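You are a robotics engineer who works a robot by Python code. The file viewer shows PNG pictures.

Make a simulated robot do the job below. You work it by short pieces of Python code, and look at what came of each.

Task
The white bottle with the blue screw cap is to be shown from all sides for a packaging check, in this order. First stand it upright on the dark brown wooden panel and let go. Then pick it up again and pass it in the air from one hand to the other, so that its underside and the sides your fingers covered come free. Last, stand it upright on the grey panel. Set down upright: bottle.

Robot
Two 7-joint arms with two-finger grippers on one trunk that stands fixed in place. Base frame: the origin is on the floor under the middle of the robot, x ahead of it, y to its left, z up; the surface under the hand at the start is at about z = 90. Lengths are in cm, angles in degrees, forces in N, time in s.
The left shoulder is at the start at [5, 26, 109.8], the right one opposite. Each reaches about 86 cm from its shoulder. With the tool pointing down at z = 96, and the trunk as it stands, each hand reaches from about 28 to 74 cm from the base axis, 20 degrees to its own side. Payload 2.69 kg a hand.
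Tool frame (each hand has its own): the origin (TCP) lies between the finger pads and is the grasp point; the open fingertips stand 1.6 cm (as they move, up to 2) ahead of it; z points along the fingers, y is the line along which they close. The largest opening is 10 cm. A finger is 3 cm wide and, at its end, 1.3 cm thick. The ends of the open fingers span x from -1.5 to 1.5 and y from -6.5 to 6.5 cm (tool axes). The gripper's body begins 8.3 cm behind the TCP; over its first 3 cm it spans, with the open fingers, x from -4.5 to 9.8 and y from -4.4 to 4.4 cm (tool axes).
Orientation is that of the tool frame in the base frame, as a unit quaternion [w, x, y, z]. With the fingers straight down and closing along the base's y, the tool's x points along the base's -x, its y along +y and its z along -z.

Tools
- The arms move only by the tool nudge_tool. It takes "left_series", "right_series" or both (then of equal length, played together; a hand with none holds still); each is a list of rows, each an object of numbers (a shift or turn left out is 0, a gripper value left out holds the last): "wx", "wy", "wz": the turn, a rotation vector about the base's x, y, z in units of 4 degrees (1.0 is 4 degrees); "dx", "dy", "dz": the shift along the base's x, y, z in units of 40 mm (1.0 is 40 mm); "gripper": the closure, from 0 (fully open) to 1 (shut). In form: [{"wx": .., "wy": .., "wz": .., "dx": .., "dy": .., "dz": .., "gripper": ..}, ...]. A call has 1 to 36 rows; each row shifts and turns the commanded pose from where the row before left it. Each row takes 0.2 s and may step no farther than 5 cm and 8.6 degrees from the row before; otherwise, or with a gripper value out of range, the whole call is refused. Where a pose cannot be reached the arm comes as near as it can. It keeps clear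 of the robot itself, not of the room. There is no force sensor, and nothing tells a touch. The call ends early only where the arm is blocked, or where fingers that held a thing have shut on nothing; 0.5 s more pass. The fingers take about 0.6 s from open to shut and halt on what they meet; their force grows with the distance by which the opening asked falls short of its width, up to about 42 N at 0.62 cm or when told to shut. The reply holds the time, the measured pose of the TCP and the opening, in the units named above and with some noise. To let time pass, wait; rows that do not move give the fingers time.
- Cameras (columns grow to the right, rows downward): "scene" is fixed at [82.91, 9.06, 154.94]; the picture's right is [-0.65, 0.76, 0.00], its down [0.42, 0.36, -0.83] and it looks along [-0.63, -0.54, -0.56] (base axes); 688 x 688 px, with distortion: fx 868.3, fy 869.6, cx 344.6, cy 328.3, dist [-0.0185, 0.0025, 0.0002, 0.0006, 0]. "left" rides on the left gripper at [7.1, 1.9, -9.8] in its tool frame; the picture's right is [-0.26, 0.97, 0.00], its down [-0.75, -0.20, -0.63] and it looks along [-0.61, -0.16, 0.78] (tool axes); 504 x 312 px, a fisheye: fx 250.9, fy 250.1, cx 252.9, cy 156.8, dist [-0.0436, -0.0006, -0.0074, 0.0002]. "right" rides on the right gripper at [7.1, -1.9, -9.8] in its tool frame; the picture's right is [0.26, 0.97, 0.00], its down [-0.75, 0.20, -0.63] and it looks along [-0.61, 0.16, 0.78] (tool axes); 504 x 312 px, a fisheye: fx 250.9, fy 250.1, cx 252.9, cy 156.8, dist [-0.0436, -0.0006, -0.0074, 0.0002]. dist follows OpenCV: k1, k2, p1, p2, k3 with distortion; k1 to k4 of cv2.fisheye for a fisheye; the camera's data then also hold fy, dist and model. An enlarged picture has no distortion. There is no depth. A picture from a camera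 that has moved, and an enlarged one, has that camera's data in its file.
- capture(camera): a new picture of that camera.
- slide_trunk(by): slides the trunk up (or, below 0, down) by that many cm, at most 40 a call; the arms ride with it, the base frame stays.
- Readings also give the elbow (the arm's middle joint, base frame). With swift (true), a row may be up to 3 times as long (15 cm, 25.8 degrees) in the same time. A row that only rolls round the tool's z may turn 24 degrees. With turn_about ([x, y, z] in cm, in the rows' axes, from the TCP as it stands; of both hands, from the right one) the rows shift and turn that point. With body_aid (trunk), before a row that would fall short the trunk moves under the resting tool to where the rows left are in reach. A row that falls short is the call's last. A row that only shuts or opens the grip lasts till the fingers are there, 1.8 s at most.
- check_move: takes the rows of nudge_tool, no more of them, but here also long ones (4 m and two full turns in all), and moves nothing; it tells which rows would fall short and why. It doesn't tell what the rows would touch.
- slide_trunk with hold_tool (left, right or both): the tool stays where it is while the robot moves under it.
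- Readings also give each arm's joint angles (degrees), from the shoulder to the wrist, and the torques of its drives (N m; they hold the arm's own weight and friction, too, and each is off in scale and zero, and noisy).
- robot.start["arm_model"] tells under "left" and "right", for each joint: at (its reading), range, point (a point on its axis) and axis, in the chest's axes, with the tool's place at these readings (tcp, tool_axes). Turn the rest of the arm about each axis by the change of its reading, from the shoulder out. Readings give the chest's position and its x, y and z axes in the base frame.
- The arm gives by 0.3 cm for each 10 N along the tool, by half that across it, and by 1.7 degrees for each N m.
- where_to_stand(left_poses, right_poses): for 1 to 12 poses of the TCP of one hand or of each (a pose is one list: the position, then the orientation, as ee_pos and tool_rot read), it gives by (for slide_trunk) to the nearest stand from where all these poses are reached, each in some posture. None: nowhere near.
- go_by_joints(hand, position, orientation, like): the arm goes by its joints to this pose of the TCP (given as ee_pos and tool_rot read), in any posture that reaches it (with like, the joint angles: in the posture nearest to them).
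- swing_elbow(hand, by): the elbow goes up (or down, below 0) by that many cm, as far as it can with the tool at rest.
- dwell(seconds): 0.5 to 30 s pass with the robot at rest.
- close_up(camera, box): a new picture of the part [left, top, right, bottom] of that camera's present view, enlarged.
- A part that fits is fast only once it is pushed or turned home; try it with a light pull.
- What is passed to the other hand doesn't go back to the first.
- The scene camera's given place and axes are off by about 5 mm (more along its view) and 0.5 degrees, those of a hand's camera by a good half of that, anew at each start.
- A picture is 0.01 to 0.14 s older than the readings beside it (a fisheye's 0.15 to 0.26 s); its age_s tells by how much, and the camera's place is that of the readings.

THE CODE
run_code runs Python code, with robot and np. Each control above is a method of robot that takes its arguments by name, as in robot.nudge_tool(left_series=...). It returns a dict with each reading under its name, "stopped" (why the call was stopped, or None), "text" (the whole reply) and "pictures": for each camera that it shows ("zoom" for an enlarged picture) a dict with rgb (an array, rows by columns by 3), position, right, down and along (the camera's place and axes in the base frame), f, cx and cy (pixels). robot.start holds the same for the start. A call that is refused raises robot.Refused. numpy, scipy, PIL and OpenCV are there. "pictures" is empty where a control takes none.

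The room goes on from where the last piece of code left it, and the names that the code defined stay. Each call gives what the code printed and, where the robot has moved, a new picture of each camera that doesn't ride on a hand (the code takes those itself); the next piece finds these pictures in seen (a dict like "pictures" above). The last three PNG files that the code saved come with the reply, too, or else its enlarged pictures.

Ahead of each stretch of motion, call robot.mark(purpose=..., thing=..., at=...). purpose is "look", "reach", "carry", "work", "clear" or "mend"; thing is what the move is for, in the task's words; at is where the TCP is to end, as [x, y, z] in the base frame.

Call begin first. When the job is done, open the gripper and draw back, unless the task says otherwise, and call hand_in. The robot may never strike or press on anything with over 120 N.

Request:
begin()

```text
The code runs in /workdir/runs/start0.
t: 0.0
left_ee_pos: [44.44, -3.2, 119.42]
left_tool_rot: [0.001, -0.001, 1.0, -0.001]
left_width: 10.01
left_joint angles: [117.9, -0.9, -73.9, 62.9, -70.2, 115.2, -107.7]
left_joint torques: [14.87, 3.08, 5.88, -2.46, -0.27, 0.09, -0.06]
left_elbow: [34.12, 23.5, 125.82]
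right_ee_pos: [30.96, -40.92, 115.17]
right_tool_rot: [0.0, 0.0, 1.0, 0.0]
right_width: 10.01
right_joint angles: [9.9, 116.5, 21.9, 112.2, -51.8, 106.6, -149.0]
right_joint torques: [5.29, 9.75, 5.94, -4.33, 0.01, 0.05, 0.08]
right_elbow: [3.97, -55.4, 125.51]
trunk travel left (down, up): [-15.6, 16.7]
chest position: [0.07, -0.04, 109.83]
chest axes: [[1.0, 0.0004, 0.0], [-0.0004, 1.0, 0.0], [0.0, 0.0, 1.0]]
at 0 s; pictures: scene
```

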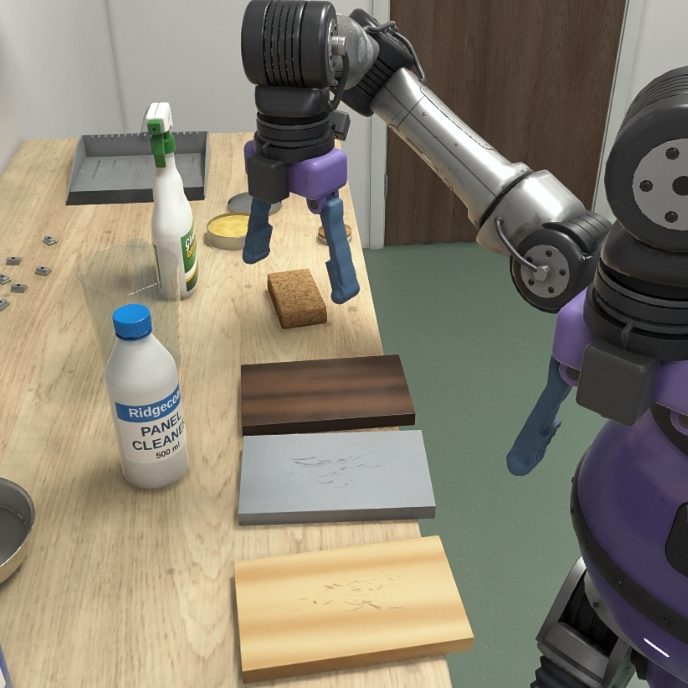

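```python
from PIL import Image
import cv2, json
print(robot.start.keys())
print(robot.start['text'])
print(json.dumps(robot.start['arm_model'],default=str))
pics={}
for c in ['scene','left','right']:
    r=robot.capture(camera=c)
    p=r['pictures'][c]; pics[c]=p
    print(c,{k:v for k,v in p.items() if k!='rgb'})
    Image.fromarray(p['rgb']).resize((p['rgb'].shape[1]*2,p['rgb'].shape[0]*2),Image.LANCZOS).save(f'{c}.png')
```

```text
dict_keys(['stopped', 'text', 't', 'left_ee_pos', 'left_tool_rot', 'left_width', 'left_joint angles', 'left_joint torques', 'left_elbow', 'right_ee_pos', 'right_tool_rot', 'right_width', 'right_joint angles', 'right_joint torques', 'right_elbow', 'trunk travel left (down, up)', 'chest position', 'chest axes', 'pictures', 'arm_model'])
t: 0.0
left_ee_pos: [44.44, -3.2, 119.42]
left_tool_rot: [0.001, -0.001, 1.0, -0.001]
left_width: 10.01
left_joint angles: [117.9, -0.9, -73.9, 62.9, -70.2, 115.2, -107.7]
left_joint torques: [14.87, 3.08, 5.88, -2.46, -0.27, 0.09, -0.06]
left_elbow: [34.12, 23.5, 125.82]
right_ee_pos: [30.96, -40.92, 115.17]
right_tool_rot: [0.0, 0.0, 1.0, 0.0]
right_width: 10.01
right_joint angles: [9.9, 116.5, 21.9, 112.2, -51.8, 106.6, -149.0]
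right_joint torques: [5.29, 9.75, 5.94, -4.33, 0.01, 0.05, 0.08]
right_elbow: [3.97, -55.4, 125.51]
trunk travel left (down, up): [-15.6, 16.7]
chest position: [0.07, -0.04, 109.83]
chest axes: [[1.0, 0.0004, 0.0], [-0.0004, 1.0, 0.0], [0.0, 0.0, 1.0]]
{"left": {"at": [117.87, -0.9, -73.87, 62.9, -70.15, 115.16, -107.68], "range": [[-66.0, 170.0], [-23.0, 147.0], [-147.0, 147.0], [2.0, 144.0], [-164.0, 164.0], [-115.0, 115.0], [-172.0, 172.0]], "point": [[5.0, 19.14, 0.0], [5.0, 26.0, 0.0], [13.75, 25.84, 4.63], [33.88, 23.56, 15.9], [38.41, 15.58, 20.87], [44.39, -3.18, 30.12], [44.39, -3.18, 24.62]], "axis": [[0.0, -1.0, 0.0], [-0.4674, 0.0, 0.884], [-0.8839, 0.0157, -0.4674], [0.4452, -0.2778, -0.8513], [-0.2752, 0.8622, -0.4253], [0.9526, 0.3041, 0.0001], [-0.0001, 0.0001, 1.0]], "slides": [false, false, false, false, false, false, false], "tcp": [44.4, -3.19, 9.62], "tool_axes": [[-1.0, -0.0004, -0.0001], [-0.0004, 1.0, -0.0001], [0.0001, -0.0001, -1.0]]}, "right": {"at": [9.87, 116.53, 21.95, 112.22, -51.82, 106.58, -149.04], "range": [[-66.0, 170.0], [-23.0, 147.0], [-147.0, 147.0], [2.0, 144.0], [-164.0, 164.0], [-115.0, 115.0], [-172.0, 172.0]], "point": [[5.0, -19.14, 0.0], [5.0, -26.0, 0.0], [4.24, -34.86, 4.36], [4.19, -55.19, 15.5], [13.11, -51.68, 19.61], [30.99, -40.95, 25.83], [30.99, -40.95, 20.33]], "axis": [[0.0, -1.0, 0.0], [-0.9852, 0.0, -0.1714], [-0.0766, -0.8947, 0.44], [-0.5105, 0.4143, 0.7535], [0.8218, 0.4929, 0.2857], [-0.5145, 0.8575, 0.0004], [0.0002, 0.0006, -1.0]], "slides": [false, false, false, false, false, false, false], "tcp": [30.99, -40.94, 5.33], "tool_axes": [[-1.0, -0.0001, -0.0002], [-0.0001, 1.0, 0.0006], [0.0002, 0.0006, -1.0]]}}
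scene {'position': array([ 82.91,   9.06, 154.94]), 'right': array([-0.6532,  0.7572,  0.    ]), 'down': array([ 0.4214,  0.3635, -0.8308]), 'along': array([-0.6291, -0.5427, -0.5565]), 'f': 868.3, 'cx': 344.6, 'cy': 328.3, 'fy': 869.6, 'dist': array([-0.0185,  0.0025,  0.0002,  0.0006,  0.    ]), 'model': 'radial', 'age_s': 0.036}
left {'position': array([ 37.38,  -1.28, 129.14]), 'right': array([2.568e-01, 9.665e-01, 2.000e-04]), 'down': array([ 0.7513, -0.1998,  0.6291]), 'along': array([ 0.608 , -0.1614, -0.7774]), 'f': 250.9, 'cx': 252.9, 'cy': 156.8, 'fy': 250.1, 'dist': array([-0.0436, -0.0006, -0.0074,  0.0002]), 'model': 'fisheye', 'age_s': 0.224}
right {'position': array([ 24.13, -42.86, 124.84]), 'right': array([-0.259 ,  0.966 , -0.0019]), 'down': array([0.7498, 0.2022, 0.63  ]), 'along': array([ 0.6089,  0.1617, -0.7766]), 'f': 250.9, 'cx': 252.9, 'cy': 156.8, 'fy': 250.1, 'dist': array([-0.0436, -0.0006, -0.0074,  0.0002]), 'model': 'fisheye', 'age_s': 0.186}
at 0 s; pictures: scene.png, left.png, right.png
```

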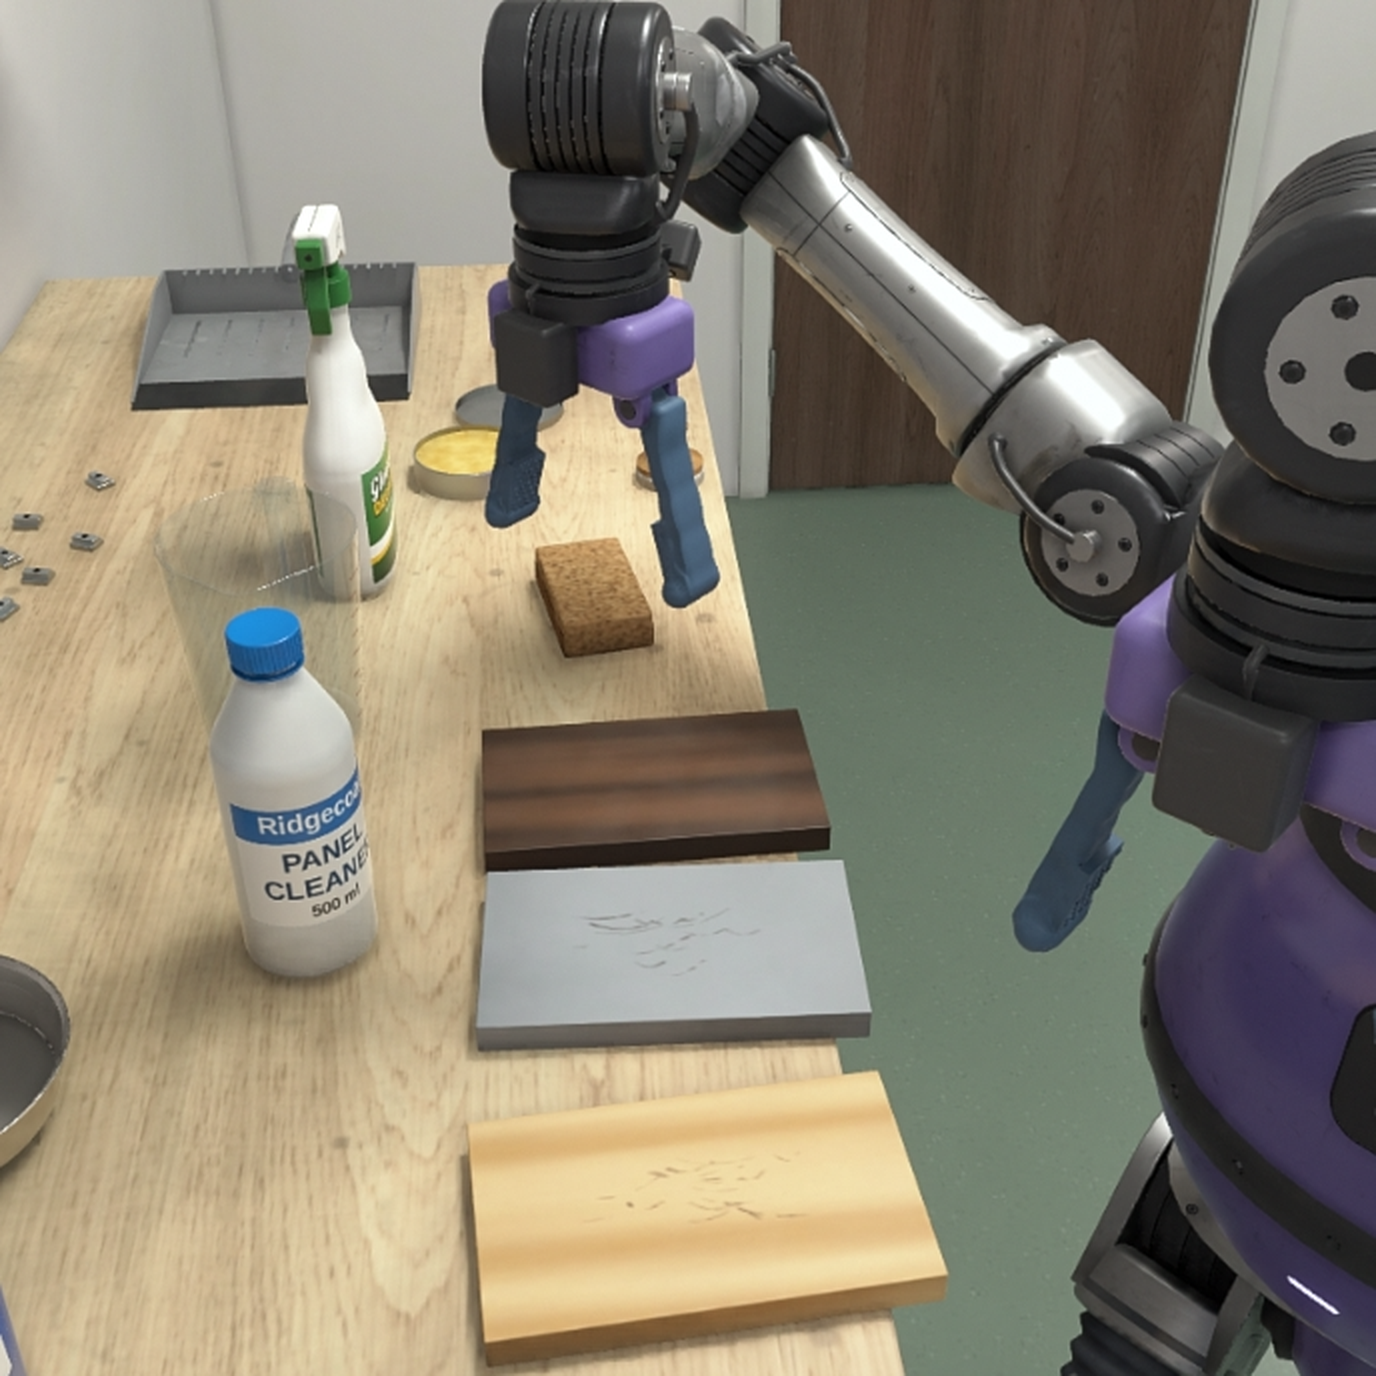

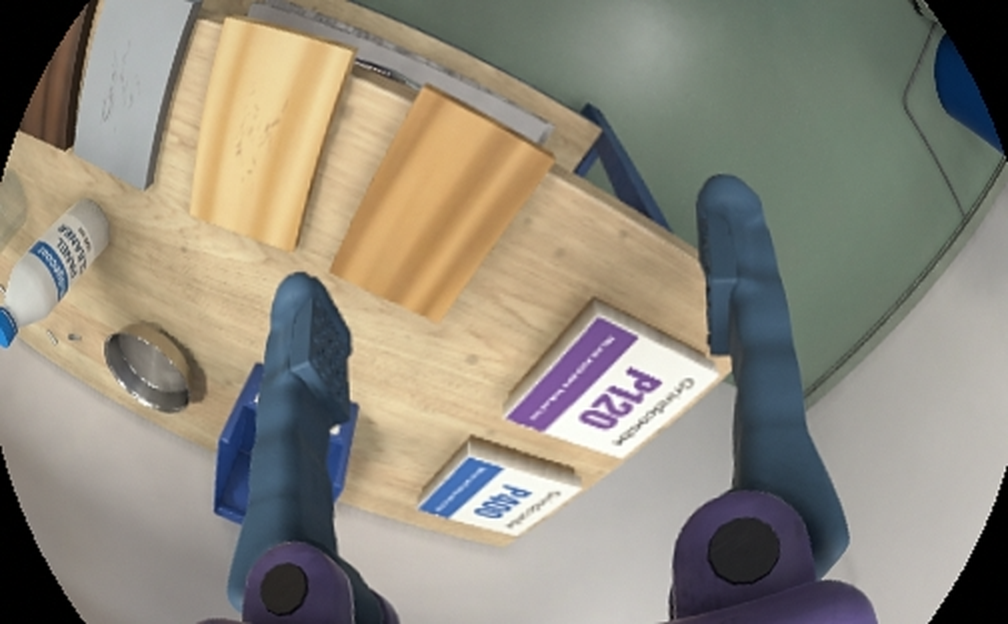

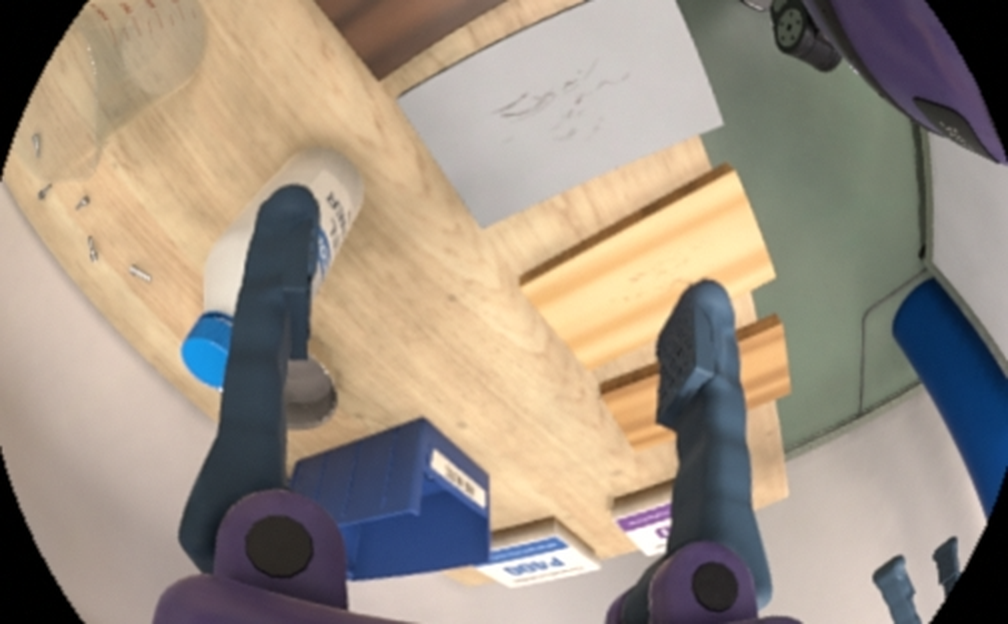

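```python
def ray(p,u,v):
    K=np.array([[p['f'],0,p['cx']],[0,p.get('fy',p['f']),p['cy']],[0,0,1.]])
    pt=np.array([[[u,v]]],float)
    if p.get('model')=='fisheye':
        x,y=cv2.fisheye.undistortPoints(pt,K,np.array(p['dist'],float))[0,0]
    elif p.get('dist') is not None and p.get('model')=='radial':
        x,y=cv2.undistortPoints(pt,K,np.array(p['dist'],float))[0,0]
    else:
        x,y=(u-K[0,2])/K[0,0],(v-K[1,2])/K[1,1]
    d=x*np.array(p['right'])+y*np.array(p['down'])+np.array(p['along'])
    return np.array(p['position'],float),d/np.linalg.norm(d)
def onz(p,u,v,z):
    o,d=ray(p,u,v); return o+d*(z-o[2])/d[2]
def proj(p,X):
    X=np.atleast_2d(np.array(X,float))-np.array(p['position'])
    c=np.stack([X@np.array(p['right']),X@np.array(p['down']),X@np.array(p['along'])],1)
    K=np.array([[p['f'],0,p['cx']],[0,p.get('fy',p['f']),p['cy']],[0,0,1.]])
    if p.get('model')=='fisheye':
        return cv2.fisheye.projectPoints(c[None],np.zeros(3),np.zeros(3),K,np.array(p['dist'],float))[0].reshape(-1,2)
    D=np.array(p['dist'],float) if p.get('model')=='radial' else np.zeros(5)
    return cv2.projectPoints(c,np.zeros(3),np.zeros(3),K,D)[0].reshape(-1,2)
def tri(obs):
    A=np.zeros((3,3));b=np.zeros(3);rs=[]
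    for p,u,v in obs:
        o,d=ray(p,u,v);M=np.eye(3)-np.outer(d,d);A+=M;b+=M@o;rs.append((M,o))
    X=np.linalg.solve(A,b)
    return X.round(2),[round(float(np.linalg.norm(M@(X-o))),2) for M,o in rs]
S,L,R=pics['scene'],pics['left'],pics['right']
print('grey c1',tri([(S,476/2,1028/2),(R,482/2,228/2),(L,143/2,189/2)]))
print('grey c2',tri([(S,870/2,1014/2),(R,722/2,123/2)]))
print('grey c3',tri([(S,487/2,872/2),(R,398/2,98/2),(L,73/2,152/2)]))
print('light c',tri([(S,468/2,1125/2),(R,520/2,287/2),(L,191/2,212/2)]))
print('light c',tri([(S,877/2,1072/2),(R,735/2,169/2),(L,225/2,17/2)]))
z=robot.close_up(camera='scene',box=[50,220,330,500]); Z1=z['pictures']['zoom']; print({k:v for k,v in Z1.items() if k!='rgb'},Z1['rgb'].shape)
z=robot.close_up(camera='scene',box=[220,320,460,560]); Z2=z['pictures']['zoom']
Image.fromarray(Z1['rgb']).save('z1.png');Image.fromarray(Z2['rgb']).save('z2.png')
```

```text
grey c1 (array([ 42.5 , -39.9 ,  91.17]), [0.54, 0.29, 0.68])
grey c2 (array([ 29.09, -25.15,  90.9 ]), [0.08, 0.08])
grey c3 (array([ 33.79, -48.06,  91.16]), [0.57, 0.24, 0.73])
light c (array([ 47.18, -35.53,  91.09]), [0.38, 0.29, 0.53])
light c (array([ 31.85, -22.74,  91.26]), [0.44, 0.2, 0.54])
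{'position': array([ 82.91,   9.06, 154.94]), 'right': array([-0.6532,  0.7572,  0.    ]), 'down': array([ 0.4214,  0.3635, -0.8308]), 'along': array([-0.6291, -0.5427, -0.5565]), 'f': 2125.6, 'cx': 723.6, 'cy': 266.3, 'age_s': 0.036} (688, 688, 3)
at 0 s; pictures: z1.png, z2.png
```

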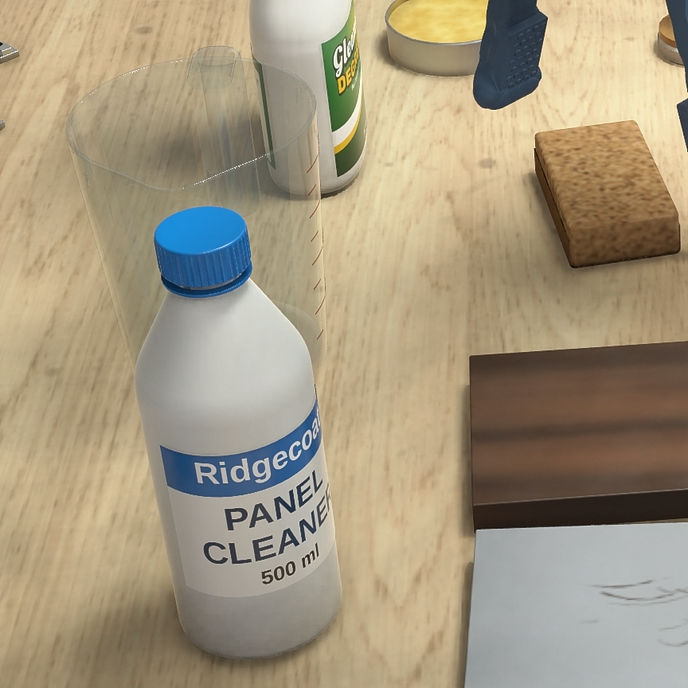

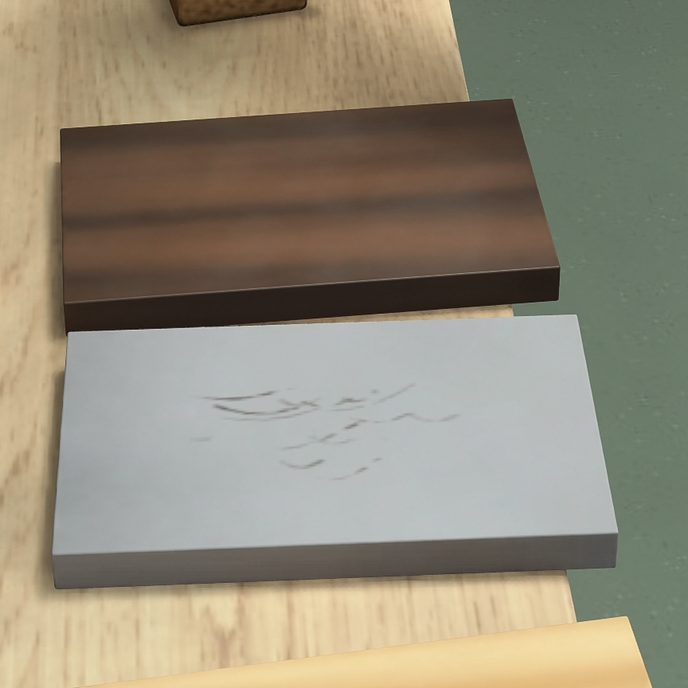

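```python
for zt in [91.2,91.8]:
    dk=np.array([onz(Z2,*q,zt) for q in [(60.5,129),(513,99),(560,266.5),(64.5,303.5)]])
    gr=np.array([onz(Z2,*q,zt) for q in [(68.5,332),(577,315),(618,533),(52,554)]])
    print(zt,'dark',dk.round(1),dk.mean(0),[np.linalg.norm(dk[i]-dk[(i+1)%4]).round(2) for i in range(4)])
    print('grey',gr.round(1),gr.mean(0),[np.linalg.norm(gr[i]-gr[(i+1)%4]).round(2) for i in range(4)])
def vert_z(p,u,v,xy):
    o,d=ray(p,u,v); t=((np.array(xy[:2])-o[:2])@d[:2])/(d[:2]@d[:2]); return o+d*t
print(vert_z(Z2,55,588,gr[3]),vert_z(Z2,615,567,gr[2]),vert_z(Z2,558,299,dk[2]))
ZR=robot.close_up(camera='right',box=[170,0,400,200])['pictures']['zoom']
ZR2=robot.close_up(camera='right',box=[20,0,240,220])['pictures']['zoom']
ZL=robot.close_up(camera='left',box=[0,0,190,190])['pictures']['zoom']
for n,p in [('zr',ZR),('zr2',ZR2),('zl',ZL)]:
    Image.fromarray(p['rgb']).resize((p['rgb'].shape[1]*2,p['rgb'].shape[0]*2),Image.LANCZOS).save(n+'.png'); print({k:v for k,v in p.items() if k!='rgb'},p['rgb'].shape)
```

```text
91.2 dark [[ 25.5 -57.5  91.2]
 [ 10.9 -44.   91.2]
 [ 18.8 -35.5  91.2]
 [ 33.4 -48.9  91.2]] [ 22.13115467 -46.48149254  91.2       ] [np.float64(19.86), np.float64(11.66), np.float64(19.84), np.float64(11.71)]
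grey [[ 34.5 -47.6  91.2]
 [ 20.8 -33.2  91.2]
 [ 29.3 -25.1  91.2]
 [ 43.  -39.4  91.2]] [ 31.89119976 -36.3058119   91.2       ] [np.float64(19.88), np.float64(11.78), np.float64(19.9), np.float64(11.78)]
91.8 dark [[ 26.  -56.9  91.8]
 [ 11.5 -43.5  91.8]
 [ 19.4 -35.1  91.8]
 [ 33.9 -48.4  91.8]] [ 22.70328061 -45.95866707  91.8       ] [np.float64(19.68), np.float64(11.55), np.float64(19.66), np.float64(11.6)]
grey [[ 34.9 -47.   91.8]
 [ 21.3 -32.8  91.8]
 [ 29.8 -24.7  91.8]
 [ 43.4 -39.   91.8]] [ 32.37145204 -35.87877257  91.8       ] [np.float64(19.69), np.float64(11.67), np.float64(19.71), np.float64(11.67)]
[ 43.41684206 -38.98980538  90.13049685] [ 29.79572215 -24.73638114  90.12266215] [ 19.40475391 -35.06569831  90.1160398 ]
{'position': array([ 24.13, -42.86, 124.84]), 'right': array([-0.259 ,  0.966 , -0.0019]), 'down': array([0.7498, 0.2022, 0.63  ]), 'along': array([ 0.6089,  0.1617, -0.7766]), 'f': 399.2, 'cx': 165.1, 'cy': 392.4, 'age_s': 0.186} (504, 504, 3)
{'position': array([ 24.13, -42.86, 124.84]), 'right': array([-0.259 ,  0.966 , -0.0019]), 'down': array([0.7498, 0.2022, 0.63  ]), 'along': array([ 0.6089,  0.1617, -0.7766]), 'f': 196.2, 'cx': 420.6, 'cy': 420.6, 'age_s': 0.186} (504, 504, 3)
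{'position': array([ 37.38,  -1.28, 129.14]), 'right': array([2.568e-01, 9.665e-01, 2.000e-04]), 'down': array([ 0.7513, -0.1998,  0.6291]), 'along': array([ 0.608 , -0.1614, -0.7774]), 'f': 210.6, 'cx': 451.5, 'cy': 451.5, 'age_s': 0.224} (504, 504, 3)
at 0 s; pictures: zr.png, zr2.png, zl.png
```

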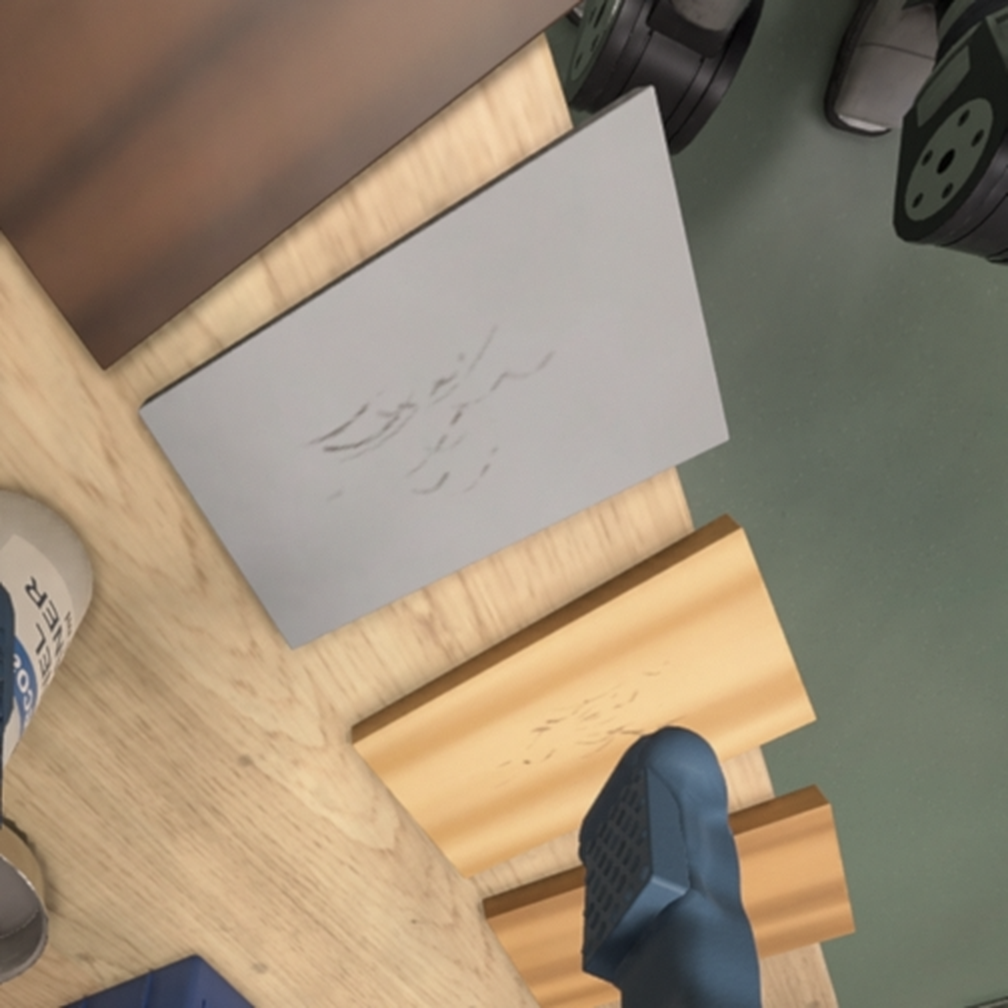

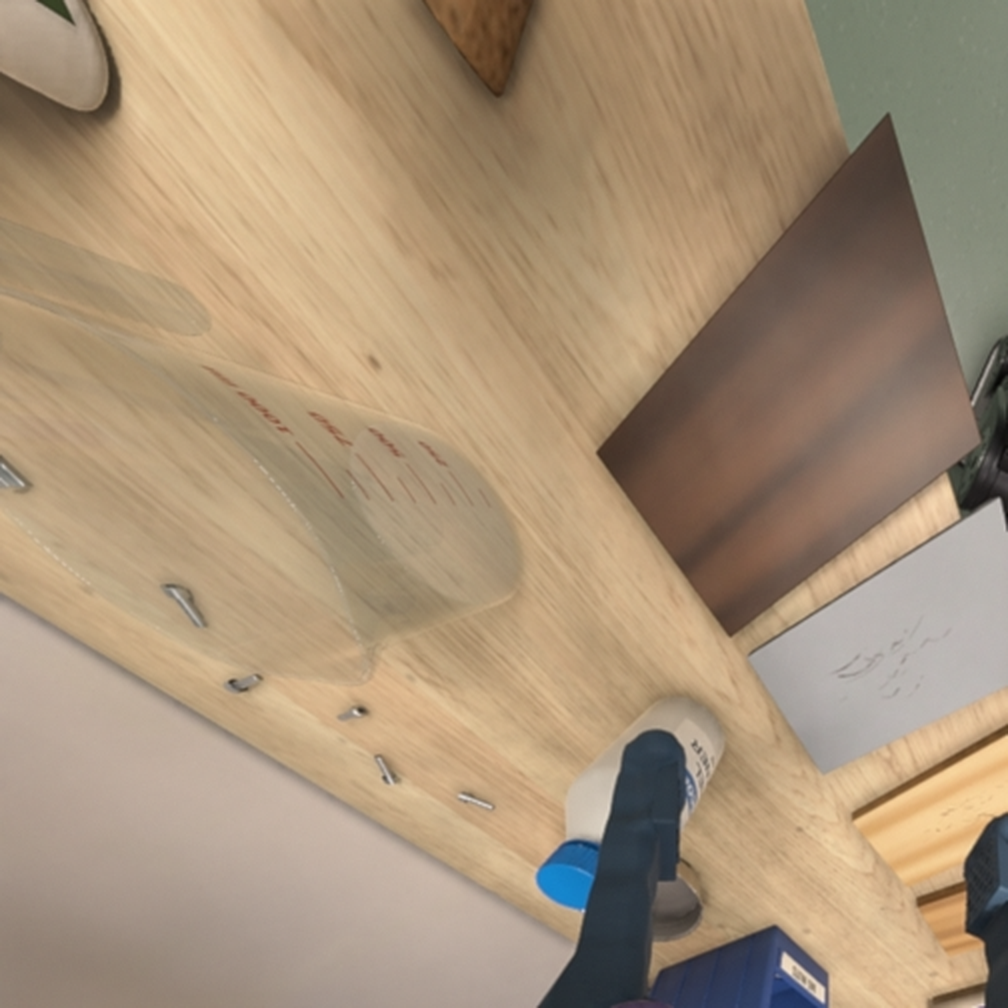

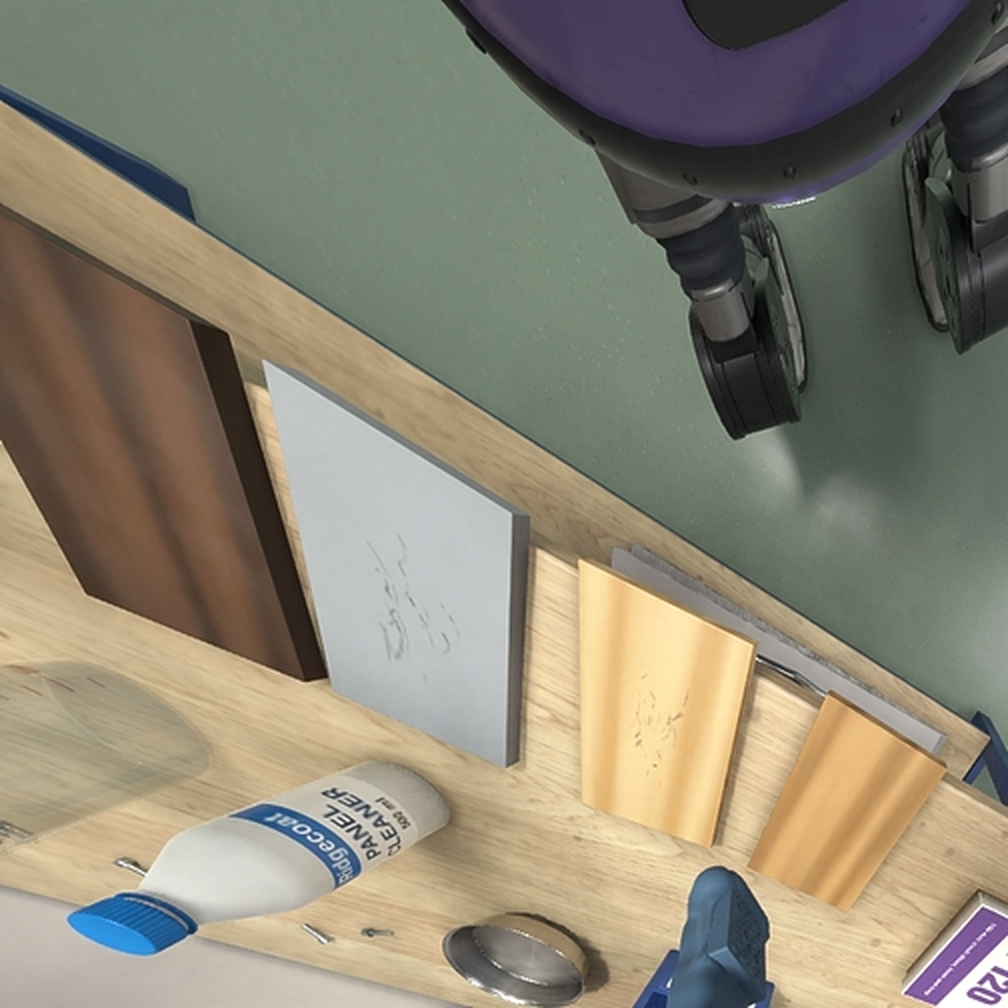

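```python
from scipy.spatial.transform import Rotation as Rot, Slerp
from scipy.optimize import least_squares
h=lambda u,v:((u+.5)/2-.5,(v+.5)/2-.5)
obs={
'd0':[('S',Z2,(60.5,129)),('R',ZR2,h(597,453)),('L',ZL,h(86,594))],
'd1':[('S',Z2,(513,99)),('R',ZR2,h(888,113))],
'd2':[('S',Z2,(560,266.5)),('R',ZR2,h(980,445)),('L',ZL,h(190,320))],
'd3':[('S',Z2,(64.5,303.5)),('R',ZR,h(106,370)),('L',ZL,h(305,681))],
'g0':[('S',Z2,(68.5,332)),('R',ZR,h(139,410)),('L',ZL,h(332,693))],
'g1':[('S',Z2,(577,315)),('R',ZR,h(653,86)),('L',ZL,h(263,359))],
'g2':[('S',Z2,(618,533)),('R',ZR,h(729,439)),('L',ZL,h(513,515))],
'g3':[('S',Z2,(52,554)),('R',ZR,h(293,649)),('L',ZL,h(505,768))],
'l0':[('S',S,h(468,1125)),('R',ZR,h(353,743)),('L',ZL,h(583,804))],
'l1':[('S',Z2,(626,616)),('R',ZR,h(743,528)),('L',ZL,h(579,559))],
'l2':[('S',S,h(946,1272)),('R',ZR,h(816,719)),('L',ZL,h(753,645))],
'l3':[('S',S,h(485,1339)),('L',ZL,h(710,847))],
'cap':[('S',Z1,(200,231)),('L',ZL,h(111,934))],
}
def adj(p,x):
    q=dict(p);M=Rot.from_rotvec(np.radians(x[3:])).as_matrix()
    q['position']=np.array(p['position'])+x[:3]
    for k in['right','down','along']:q[k]=M@np.array(p[k])
    return q
names=list(obs);X0=np.array([tri([(p,*uv) for _,p,uv in obs[n]])[0] for n in names])
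ci={'S':0,'R':1,'L':2}
def res(x):
    c=x[:18].reshape(3,6);P=x[18:].reshape(-1,3);r=[]
    for n,X in zip(names,P):
        for k,p,uv in obs[n]:
            q=adj(p,c[ci[k]]);o,d=ray(q,*uv);e=(X-o)/np.linalg.norm(X-o)-d
            r+=list(e/(0.0006 if k=='S' else 0.0015))
    r+=list(c[0]/np.array([.4,.4,.4,.35,.35,.35]))+list(c[1]/.22)+list(c[2]/.22)
    r+=list((P[:4,2]-P[:4,2].mean())/.03)+list((P[4:8,2]-P[4:8,2].mean())/.03)+list((P[8:12,2]-P[8:12,2].mean())/.03)
    return np.array(r)
s=least_squares(res,np.r_[np.zeros(18),X0.ravel()]);cc=s.x[:18].reshape(3,6);P=s.x[18:].reshape(-1,3)
print(s.cost,cc.round(2));
for n,X in zip(names,P):print(n,X.round(2))
print(P[:4].mean(0),P[4:8].mean(0))
Z2a,Z1a,Sa=adj(Z2,cc[0]),adj(Z1,cc[0]),adj(S,cc[0]);ZRa,ZR2a=adj(ZR,cc[1]),adj(ZR2,cc[1]);ZLa=adj(ZL,cc[2])
print(vert_z(Z2a,55,588,P[7]),vert_z(Z2a,615,567,P[6]),vert_z(Z2a,558,299,P[2]))
print('sd',np.sqrt(np.diag(np.linalg.inv(s.jac.T@s.jac)))[18:].reshape(-1,3).round(2)[[0,4,12]])
```

```text
12.554418198977258 [[-0.08  0.33  0.14 -0.53  0.14 -0.1 ]
 [-0.16  0.07  0.13 -0.17 -0.01 -0.06]
 [ 0.19 -0.17 -0.17  0.09 -0.23  0.15]]
d0 [ 24.62 -58.2   91.6 ]
d1 [ 10.02 -44.57  91.6 ]
d2 [ 18.26 -35.84  91.61]
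d3 [ 32.76 -49.42  91.61]
g0 [ 33.88 -48.05  91.66]
g1 [ 20.18 -33.51  91.66]
g2 [ 28.89 -25.31  91.66]
g3 [ 42.54 -39.83  91.66]
l0 [ 47.18 -35.55  91.66]
l1 [ 31.9  -22.77  91.68]
l2 [ 39.51 -13.7   91.69]
l3 [ 54.7  -26.49  91.67]
cap [ 42.44 -53.11 109.9 ]
[ 21.41188145 -47.00695372  91.60170527] [ 31.37325601 -36.67457786  91.6586275 ]
[ 42.55758343 -39.84409309  89.95813016] [ 28.88909049 -25.30601919  89.98156091] [ 18.24131515 -35.81778844  89.97612939]
sd [[0.21 0.28 0.28]
 [0.19 0.23 0.27]
 [0.19 0.29 0.23]]
at 0 s; pictures: none, as the robot has not moved
```

```python
B=np.array([42.44,-53.11])
def edge(p,u,v,c=B):
    o,d=ray(p,u,v); X=vert_z(p,u,v,c); n=np.array([-d[1],d[0]]);n/=np.linalg.norm(n)
    return round(float((X[:2]-c)@n),2),round(float(X[2]),2)
for uv in [(154,238),(247,226),(160,275),(252,262),(165,297),(252,281),(135,382),(313,355),(147,455),(323,430),(165,550),(333,520),(177,615),(341,600)]:
    print(uv,edge(Z1a,*uv))
for uv in [h(170,838),h(280,910),h(350,766),h(440,828)]:print('L',edge(ZLa,*uv))
for uv in [h(568,795),h(650,708),h(722,755)]:print('R',edge(ZR2a,*uv))
print('front base',onz(Z1a,258,659,90),np.linalg.norm(onz(Z1a,258,659,90)[:2]-B))
print('spout',tri([(Z1a,176,189),(ZR2a,*h(370,678))]))
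for z in [105,106,107,108]:
    pts=np.array([onz(Z1a,*uv,z) for uv in [(67,128),(100,85),(160,61),(260,60),(316,100),(290,143),(90,162)]])
    pts2=np.array([onz(ZR2a,*h(*uv),z) for uv in [(30,540),(90,583),(265,465),(330,570),(130,350),(200,645)]])
    for q in (pts,pts2):
        s_=least_squares(lambda c:np.linalg.norm(q[:,:2]-c[:2],axis=1)-c[2],[*q[:,:2].mean(0),6]);print(z,s_.x.round(1),round(s_.cost,2),end=' | ')
    print()
print('spray',onz(Sa,177,292,90),'cork',onz(Sa,297,300,92),'tin',onz(Sa,0,545,90), onz(ZLa,*h(530,940),90))
print('table edge',onz(Sa,380,345,90),onz(Sa,450,680,90),onz(Sa,350,200,90))
im=Z1['rgb'].copy()
for z,r in [(90,3.35),(95,3.35),(100,3.35),(103.5,3.35),(107.6,1.65),(109.9,1.7)]:
    a=np.linspace(0,2*np.pi,60);uv=proj(Z1a,np.c_[B[0]+r*np.cos(a),B[1]+r*np.sin(a),np.full(60,z)])
    cv2.polylines(im,[uv.round().astype(np.int32)],True,(255,0,0),1)
Image.fromarray(im).save('ov.png')
```

```text
(154, 238) (1.79, 109.92)
(247, 226) (-1.83, 109.81)
(160, 275) (1.82, 108.17)
(252, 262) (-1.81, 108.1)
(165, 297) (1.78, 107.1)
(252, 281) (-1.7, 107.19)
(135, 382) (3.55, 103.32)
(313, 355) (-3.71, 103.17)
(147, 455) (3.64, 99.54)
(323, 430) (-3.69, 99.22)
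(165, 550) (3.67, 94.31)
(333, 520) (-3.59, 94.22)
(177, 615) (3.7, 90.54)
(341, 600) (-3.46, 89.53)
L (-3.38, 103.87)
L (3.1, 104.24)
L (-3.62, 91.6)
L (3.67, 90.62)
R (-3.11, 104.87)
R (-3.45, 91.31)
R (3.7, 90.49)
front base [ 44.77317898 -50.5347093   90.        ] 3.4750318468518047
spout (array([ 36.02, -64.42, 104.42]), [0.01, 0.01])
105 [ 31.7 -68.7   5.9] 0.01 | 105 [ 30.6 -69.2   5.8] 0.06 | 
106 [ 32.7 -67.2   5.8] 0.01 | 106 [ 30.3 -67.9   5.5] 0.05 | 
107 [ 33.7 -65.6   5.7] 0.01 | 107 [ 30.  -66.5   5.2] 0.05 | 
108 [ 34.7 -64.1   5.6] 0.01 | 108 [ 29.6 -65.2   4.9] 0.04 | 
spray [ 16.5950397  -80.28392432  90.        ] cork [  9.24628694 -63.04919343  92.        ] tin [ 59.91445189 -56.00059252  90.        ] [ 61.88137358 -57.1431071   90.        ]
table edge [  8.11391223 -49.1259968   90.        ] [ 43.28065364 -13.33789953  90.        ] [-23.56808993 -81.29101464  90.        ]
at 0 s; pictures: ov.png
```

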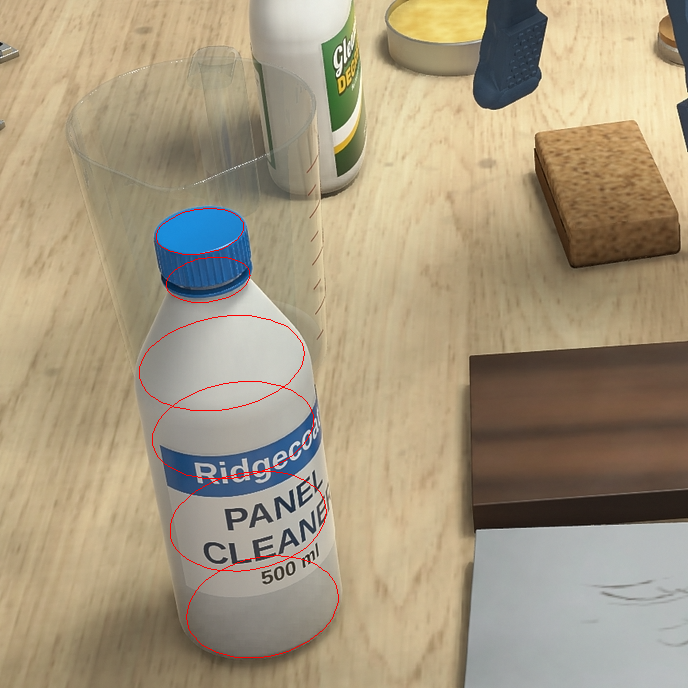

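```python
AM=robot.start['arm_model'];CH=np.array([0,0,109.8])
def fk(hand,q,ch=CH):
    m=AM[hand];Rm=np.eye(3);t=np.zeros(3);pts=[]
    for i in range(7):
        p=np.array(m['point'][i]);a=np.array(m['axis'][i]);a=a/np.linalg.norm(a)
        pts.append(Rm@p+t+ch)
        th=np.radians(q[i]-m['at'][i]);K=np.array([[0,-a[2],a[1]],[a[2],0,-a[0]],[-a[1],a[0],0]])
        Ri=np.eye(3)+np.sin(th)*K+(1-np.cos(th))*K@K
        t=t+Rm@(p-Ri@p);Rm=Rm@Ri
    return Rm@np.array(m['tcp'])+t+ch,Rm@np.array(m['tool_axes']).T,np.array(pts)
def ori(az,p,up):
    az,p=np.radians([az,p]);z=np.array([np.cos(az)*np.cos(p),np.sin(az)*np.cos(p),-np.sin(p)])
    x=np.array([np.cos(az)*np.sin(p),np.sin(az)*np.sin(p),np.cos(p)])*(1 if up else -1)
    return Rot.from_matrix(np.c_[x,np.cross(z,x),z])
def Q(r): x,y,z,w=r.as_quat();return [float(w),float(x),float(y),float(z)]
def RQ(q): return Rot.from_quat([q[1],q[2],q[3],q[0]])
def ik(hand,pos,r,q0,ch=CH,w=0.004):
    rg=np.array(AM[hand]['range']);q0=np.clip(np.array(q0,float),rg[:,0]+.5,rg[:,1]-.5);Rt=r.as_matrix()
    def f(q):
        p,M,_=fk(hand,q,ch)
        lim=np.maximum(0,12-np.minimum(q-rg[:,0],rg[:,1]-q))
        return np.r_[(p-pos)*3,Rot.from_matrix(M@Rt.T).as_rotvec()*100,(q-q0)*w,lim*.02]
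    s=least_squares(f,q0,bounds=(rg[:,0],rg[:,1]))
    return s.x,np.linalg.norm(s.fun[:6])
qR0=robot.start['right_joint angles'];qL0=robot.start['left_joint angles']
D=np.array([21.4,-47.0]);G=np.array([31.4,-36.7])
np.set_printoptions(suppress=True,linewidth=170)
for up in [False,True]:
  for nm,pos,azs in [('B',[*B,101],[-35,-15,0]),('D',[*D,102.65],[0,20,40,60])]:
    for az in azs:
        q,e=ik('right',np.array(pos),ori(az,30,up),qR0);pts=fk('right',q)[2]
        print('R',up,nm,az,q.round(),round(e,2),'elbow',pts[3].round(),'wrist',pts[5].round())
for up in [False,True]:
  for az in [-45,-65,-90,-110]:
    for p in [15,30]:
        q,e=ik('left',np.array([*G,96.7]),ori(az,p,up),qL0);pts=fk('left',q)[2]
        print('L',up,az,p,q.round(),round(e,2),'elbow',pts[3].round(),'wrist',pts[5].round())
a=robot.close_up(camera='scene',box=[220,130,400,310])['pictures']['zoom'];Image.fromarray(a['rgb']).save('g1.png')
a=robot.close_up(camera='left',box=[80,60,460,312])['pictures']['zoom'];Image.fromarray(a['rgb']).save('g2.png')
```

```text
R False B -35 [  30.  113.  -38.  135. -145.   61.  -86.] 0.0 elbow [  1. -57. 121.] wrist [ 28. -43. 111.]
R False B -15 [ -18.   53.   46.  132. -132.   75. -156.] 0.0 elbow [  1. -53.  91.] wrist [ 25. -49. 111.]
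R False B 0 [ -40.   59.   61.  125. -109.   57. -171.] 0.01 elbow [ -4. -55.  97.] wrist [ 25. -53. 111.]
R False D 0 [ -11.   39.   94.  144.  -83.  115. -172.] 14.83 elbow [  0. -48.  86.] wrist [  5. -49. 118.]
R False D 20 [  -7.   41.   91.  144.  -69.  115. -172.] 21.61 elbow [  2. -49.  86.] wrist [  6. -48. 118.]
R False D 40 [  -1.   45.   84.  139.  -56.  115. -172.] 33.3 elbow [  5. -51.  88.] wrist [  8. -50. 120.]
R False D 60 [   7.   47.   75.  135.  -44.  115. -172.] 44.05 elbow [  8. -51.  89.] wrist [ 10. -52. 121.]
R True B -35 [ -39.  147.  -15.  141. -164.   83. -172.] 57.42 elbow [ 24. -44. 130.] wrist [ 25. -36.  99.]
R True B -15 [ -42.  147.   -9.  144. -164.   88. -172.] 80.91 elbow [ 25. -44. 129.] wrist [ 25. -33.  99.]
R True B 0 [ 30. 128. -53. 125.  13.  -3. -81.] 0.0 elbow [ -3. -53. 127.] wrist [ 25. -53. 111.]
R True D 0 [170. 147. -85. 144. -85. 115.  -2.] 8.54 elbow [  0. -46.  84.] wrist [  4. -49. 115.]
R True D 20 [169. 147. -88. 137. -74. 115. -14.] 4.08 elbow [  0. -46.  84.] wrist [  5. -53. 114.]
R True D 40 [ 87. 147. -84. 127. -30.  66. -71.] 0.02 elbow [-22. -46. 111.] wrist [  8. -58. 113.]
R True D 60 [  45.  142.  -76.  117.   -0.   73. -114.] 0.0 elbow [-12. -48. 128.] wrist [ 13. -62. 113.]
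L False -45 15 [  90.  -23.  -98.   96. -164.   67.  -87.] 18.73 elbow [ 35.  11. 109.] wrist [ 21. -17. 105.]
L False -45 30 [  77.  -23.  -90.   93. -159.   72. -105.] 17.04 elbow [ 34.  11. 103.] wrist [ 22. -18. 106.]
L False -65 15 [  88.  -23.  -98.   90. -164.   47.  -96.] 6.83 elbow [ 35.  11. 108.] wrist [ 24. -19. 104.]
L False -65 30 [  81.  -23.  -90.   88. -148.   54. -119.] 4.02 elbow [ 34.  11. 105.] wrist [ 25. -19. 107.]
L False -90 15 [  73.  -16.  -90.   84. -134.   20. -151.] 0.0 elbow [ 35.  15. 101.] wrist [ 31. -17. 102.]
L False -90 30 [  85.  -20.  -91.   80. -112.   32. -160.] 0.0 elbow [ 35.  13. 107.] wrist [ 31. -19. 107.]
L False -110 15 [  99.  -23. -115.   69. -145.  -24. -113.] 0.01 elbow [ 34.  11. 114.] wrist [ 38. -18. 102.]
L False -110 30 [ 100.  -19. -104.   85.  -90.   12. -172.] 20.55 elbow [ 35.  13. 114.] wrist [ 31. -17. 106.]
L True -45 15 [  90.  -23.  -98.   96. -164.   67.   93.] 18.76 elbow [ 35.  11. 109.] wrist [ 21. -17. 105.]
L True -45 30 [  78.  -23.  -90.   93. -159.   72.   75.] 17.09 elbow [ 34.  11. 103.] wrist [ 22. -18. 106.]
L True -65 15 [  77.  -23.  -96.   90.    7.  -50. -102.] 0.0 elbow [ 34.  11. 103.] wrist [ 23. -19. 102.]
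L True -65 30 [  81.  -23.  -90.   88. -148.   54.   61.] 4.07 elbow [ 34.  11. 105.] wrist [ 25. -19. 107.]
L True -90 15 [  49.  -20.  -70.   84. -131.   39.   -4.] 0.0 elbow [28. 13. 91.] wrist [ 31. -17. 102.]
L True -90 30 [  68.  -22.  -77.   80. -122.   46.    8.] 0.0 elbow [33. 12. 99.] wrist [ 31. -19. 107.]
L True -110 15 [ 73. -18. -86.  69. -56.  29. -54.] 0.0 elbow [ 34.  14. 101.] wrist [ 38. -18. 102.]
L True -110 30 [ 83. -22. -88.  67. -67.  38. -37.] 0.0 elbow [ 35.  12. 106.] wrist [ 37. -20. 107.]
at 0 s; pictures: g1.png, g2.png
```

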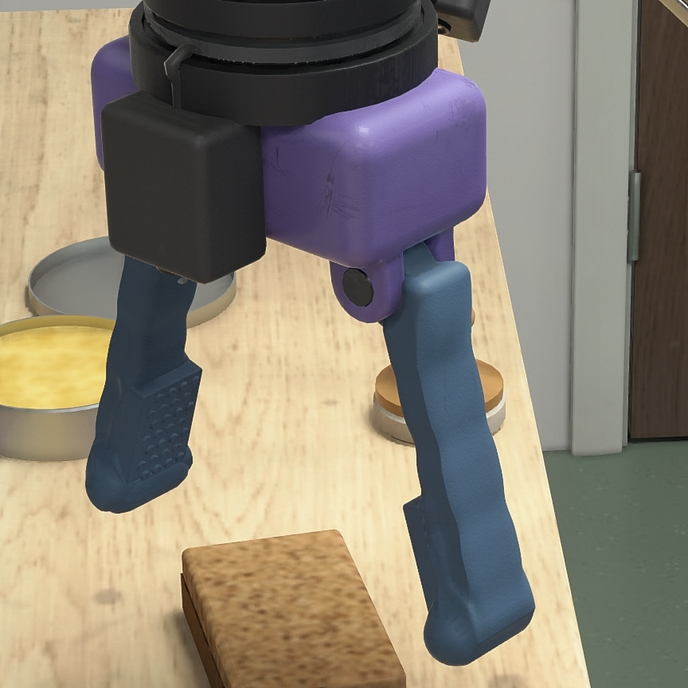

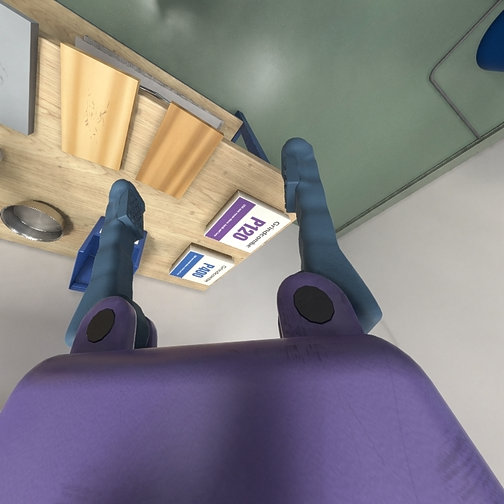

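```python
G1=robot.close_up(camera='scene',box=[220,130,400,310])['pictures']['zoom'];G1a=adj(G1,cc[0])
def ontool(p,u,v,pos,r,x):
    o,d=ray(p,u,v);o=r.inv().apply(o-np.array(pos));d=r.inv().apply(d);return (o+d*(x-o[0])/d[0]).round(2)
pr,rr=robot.start['right_ee_pos'],RQ(robot.start['right_tool_rot'])
for n,uv,x in [('padrear',(403,505),-1.2),('padfront',(427,605),-1.2),('tip',(450,665),-1.2),('pivot',(357,287),-1.6),('padrear2',(159,388),-1.2),('padfront2',(138,482),-1.2),('padrear2b',(201,368),1.2),('padfront2b',(188,455),1.2),('tip2',(110,512),-1.2)]:
    print(n,ontool(G1a,*uv,pr,rr,x))
F1=robot.close_up(camera='left',box=[310,70,430,190])['pictures']['zoom']
F2=robot.close_up(camera='left',box=[100,120,210,230])['pictures']['zoom']
Image.fromarray(np.hstack([F1['rgb'],F2['rgb']])).save('f.png')
```

```text
padrear [-1.2   4.2  -1.95]
padfront [-1.2   4.91  0.51]
tip [-1.2   5.62  1.91]
pivot [-1.6   3.29 -7.44]
padrear2 [-1.2  -3.91 -2.36]
padfront2 [-1.2  -4.91  0.64]
padrear2b [ 1.2  -4.86 -1.68]
padfront2b [ 1.2  -5.54  1.06]
tip2 [-1.2  -6.06  1.92]
at 0 s; pictures: f.png
```

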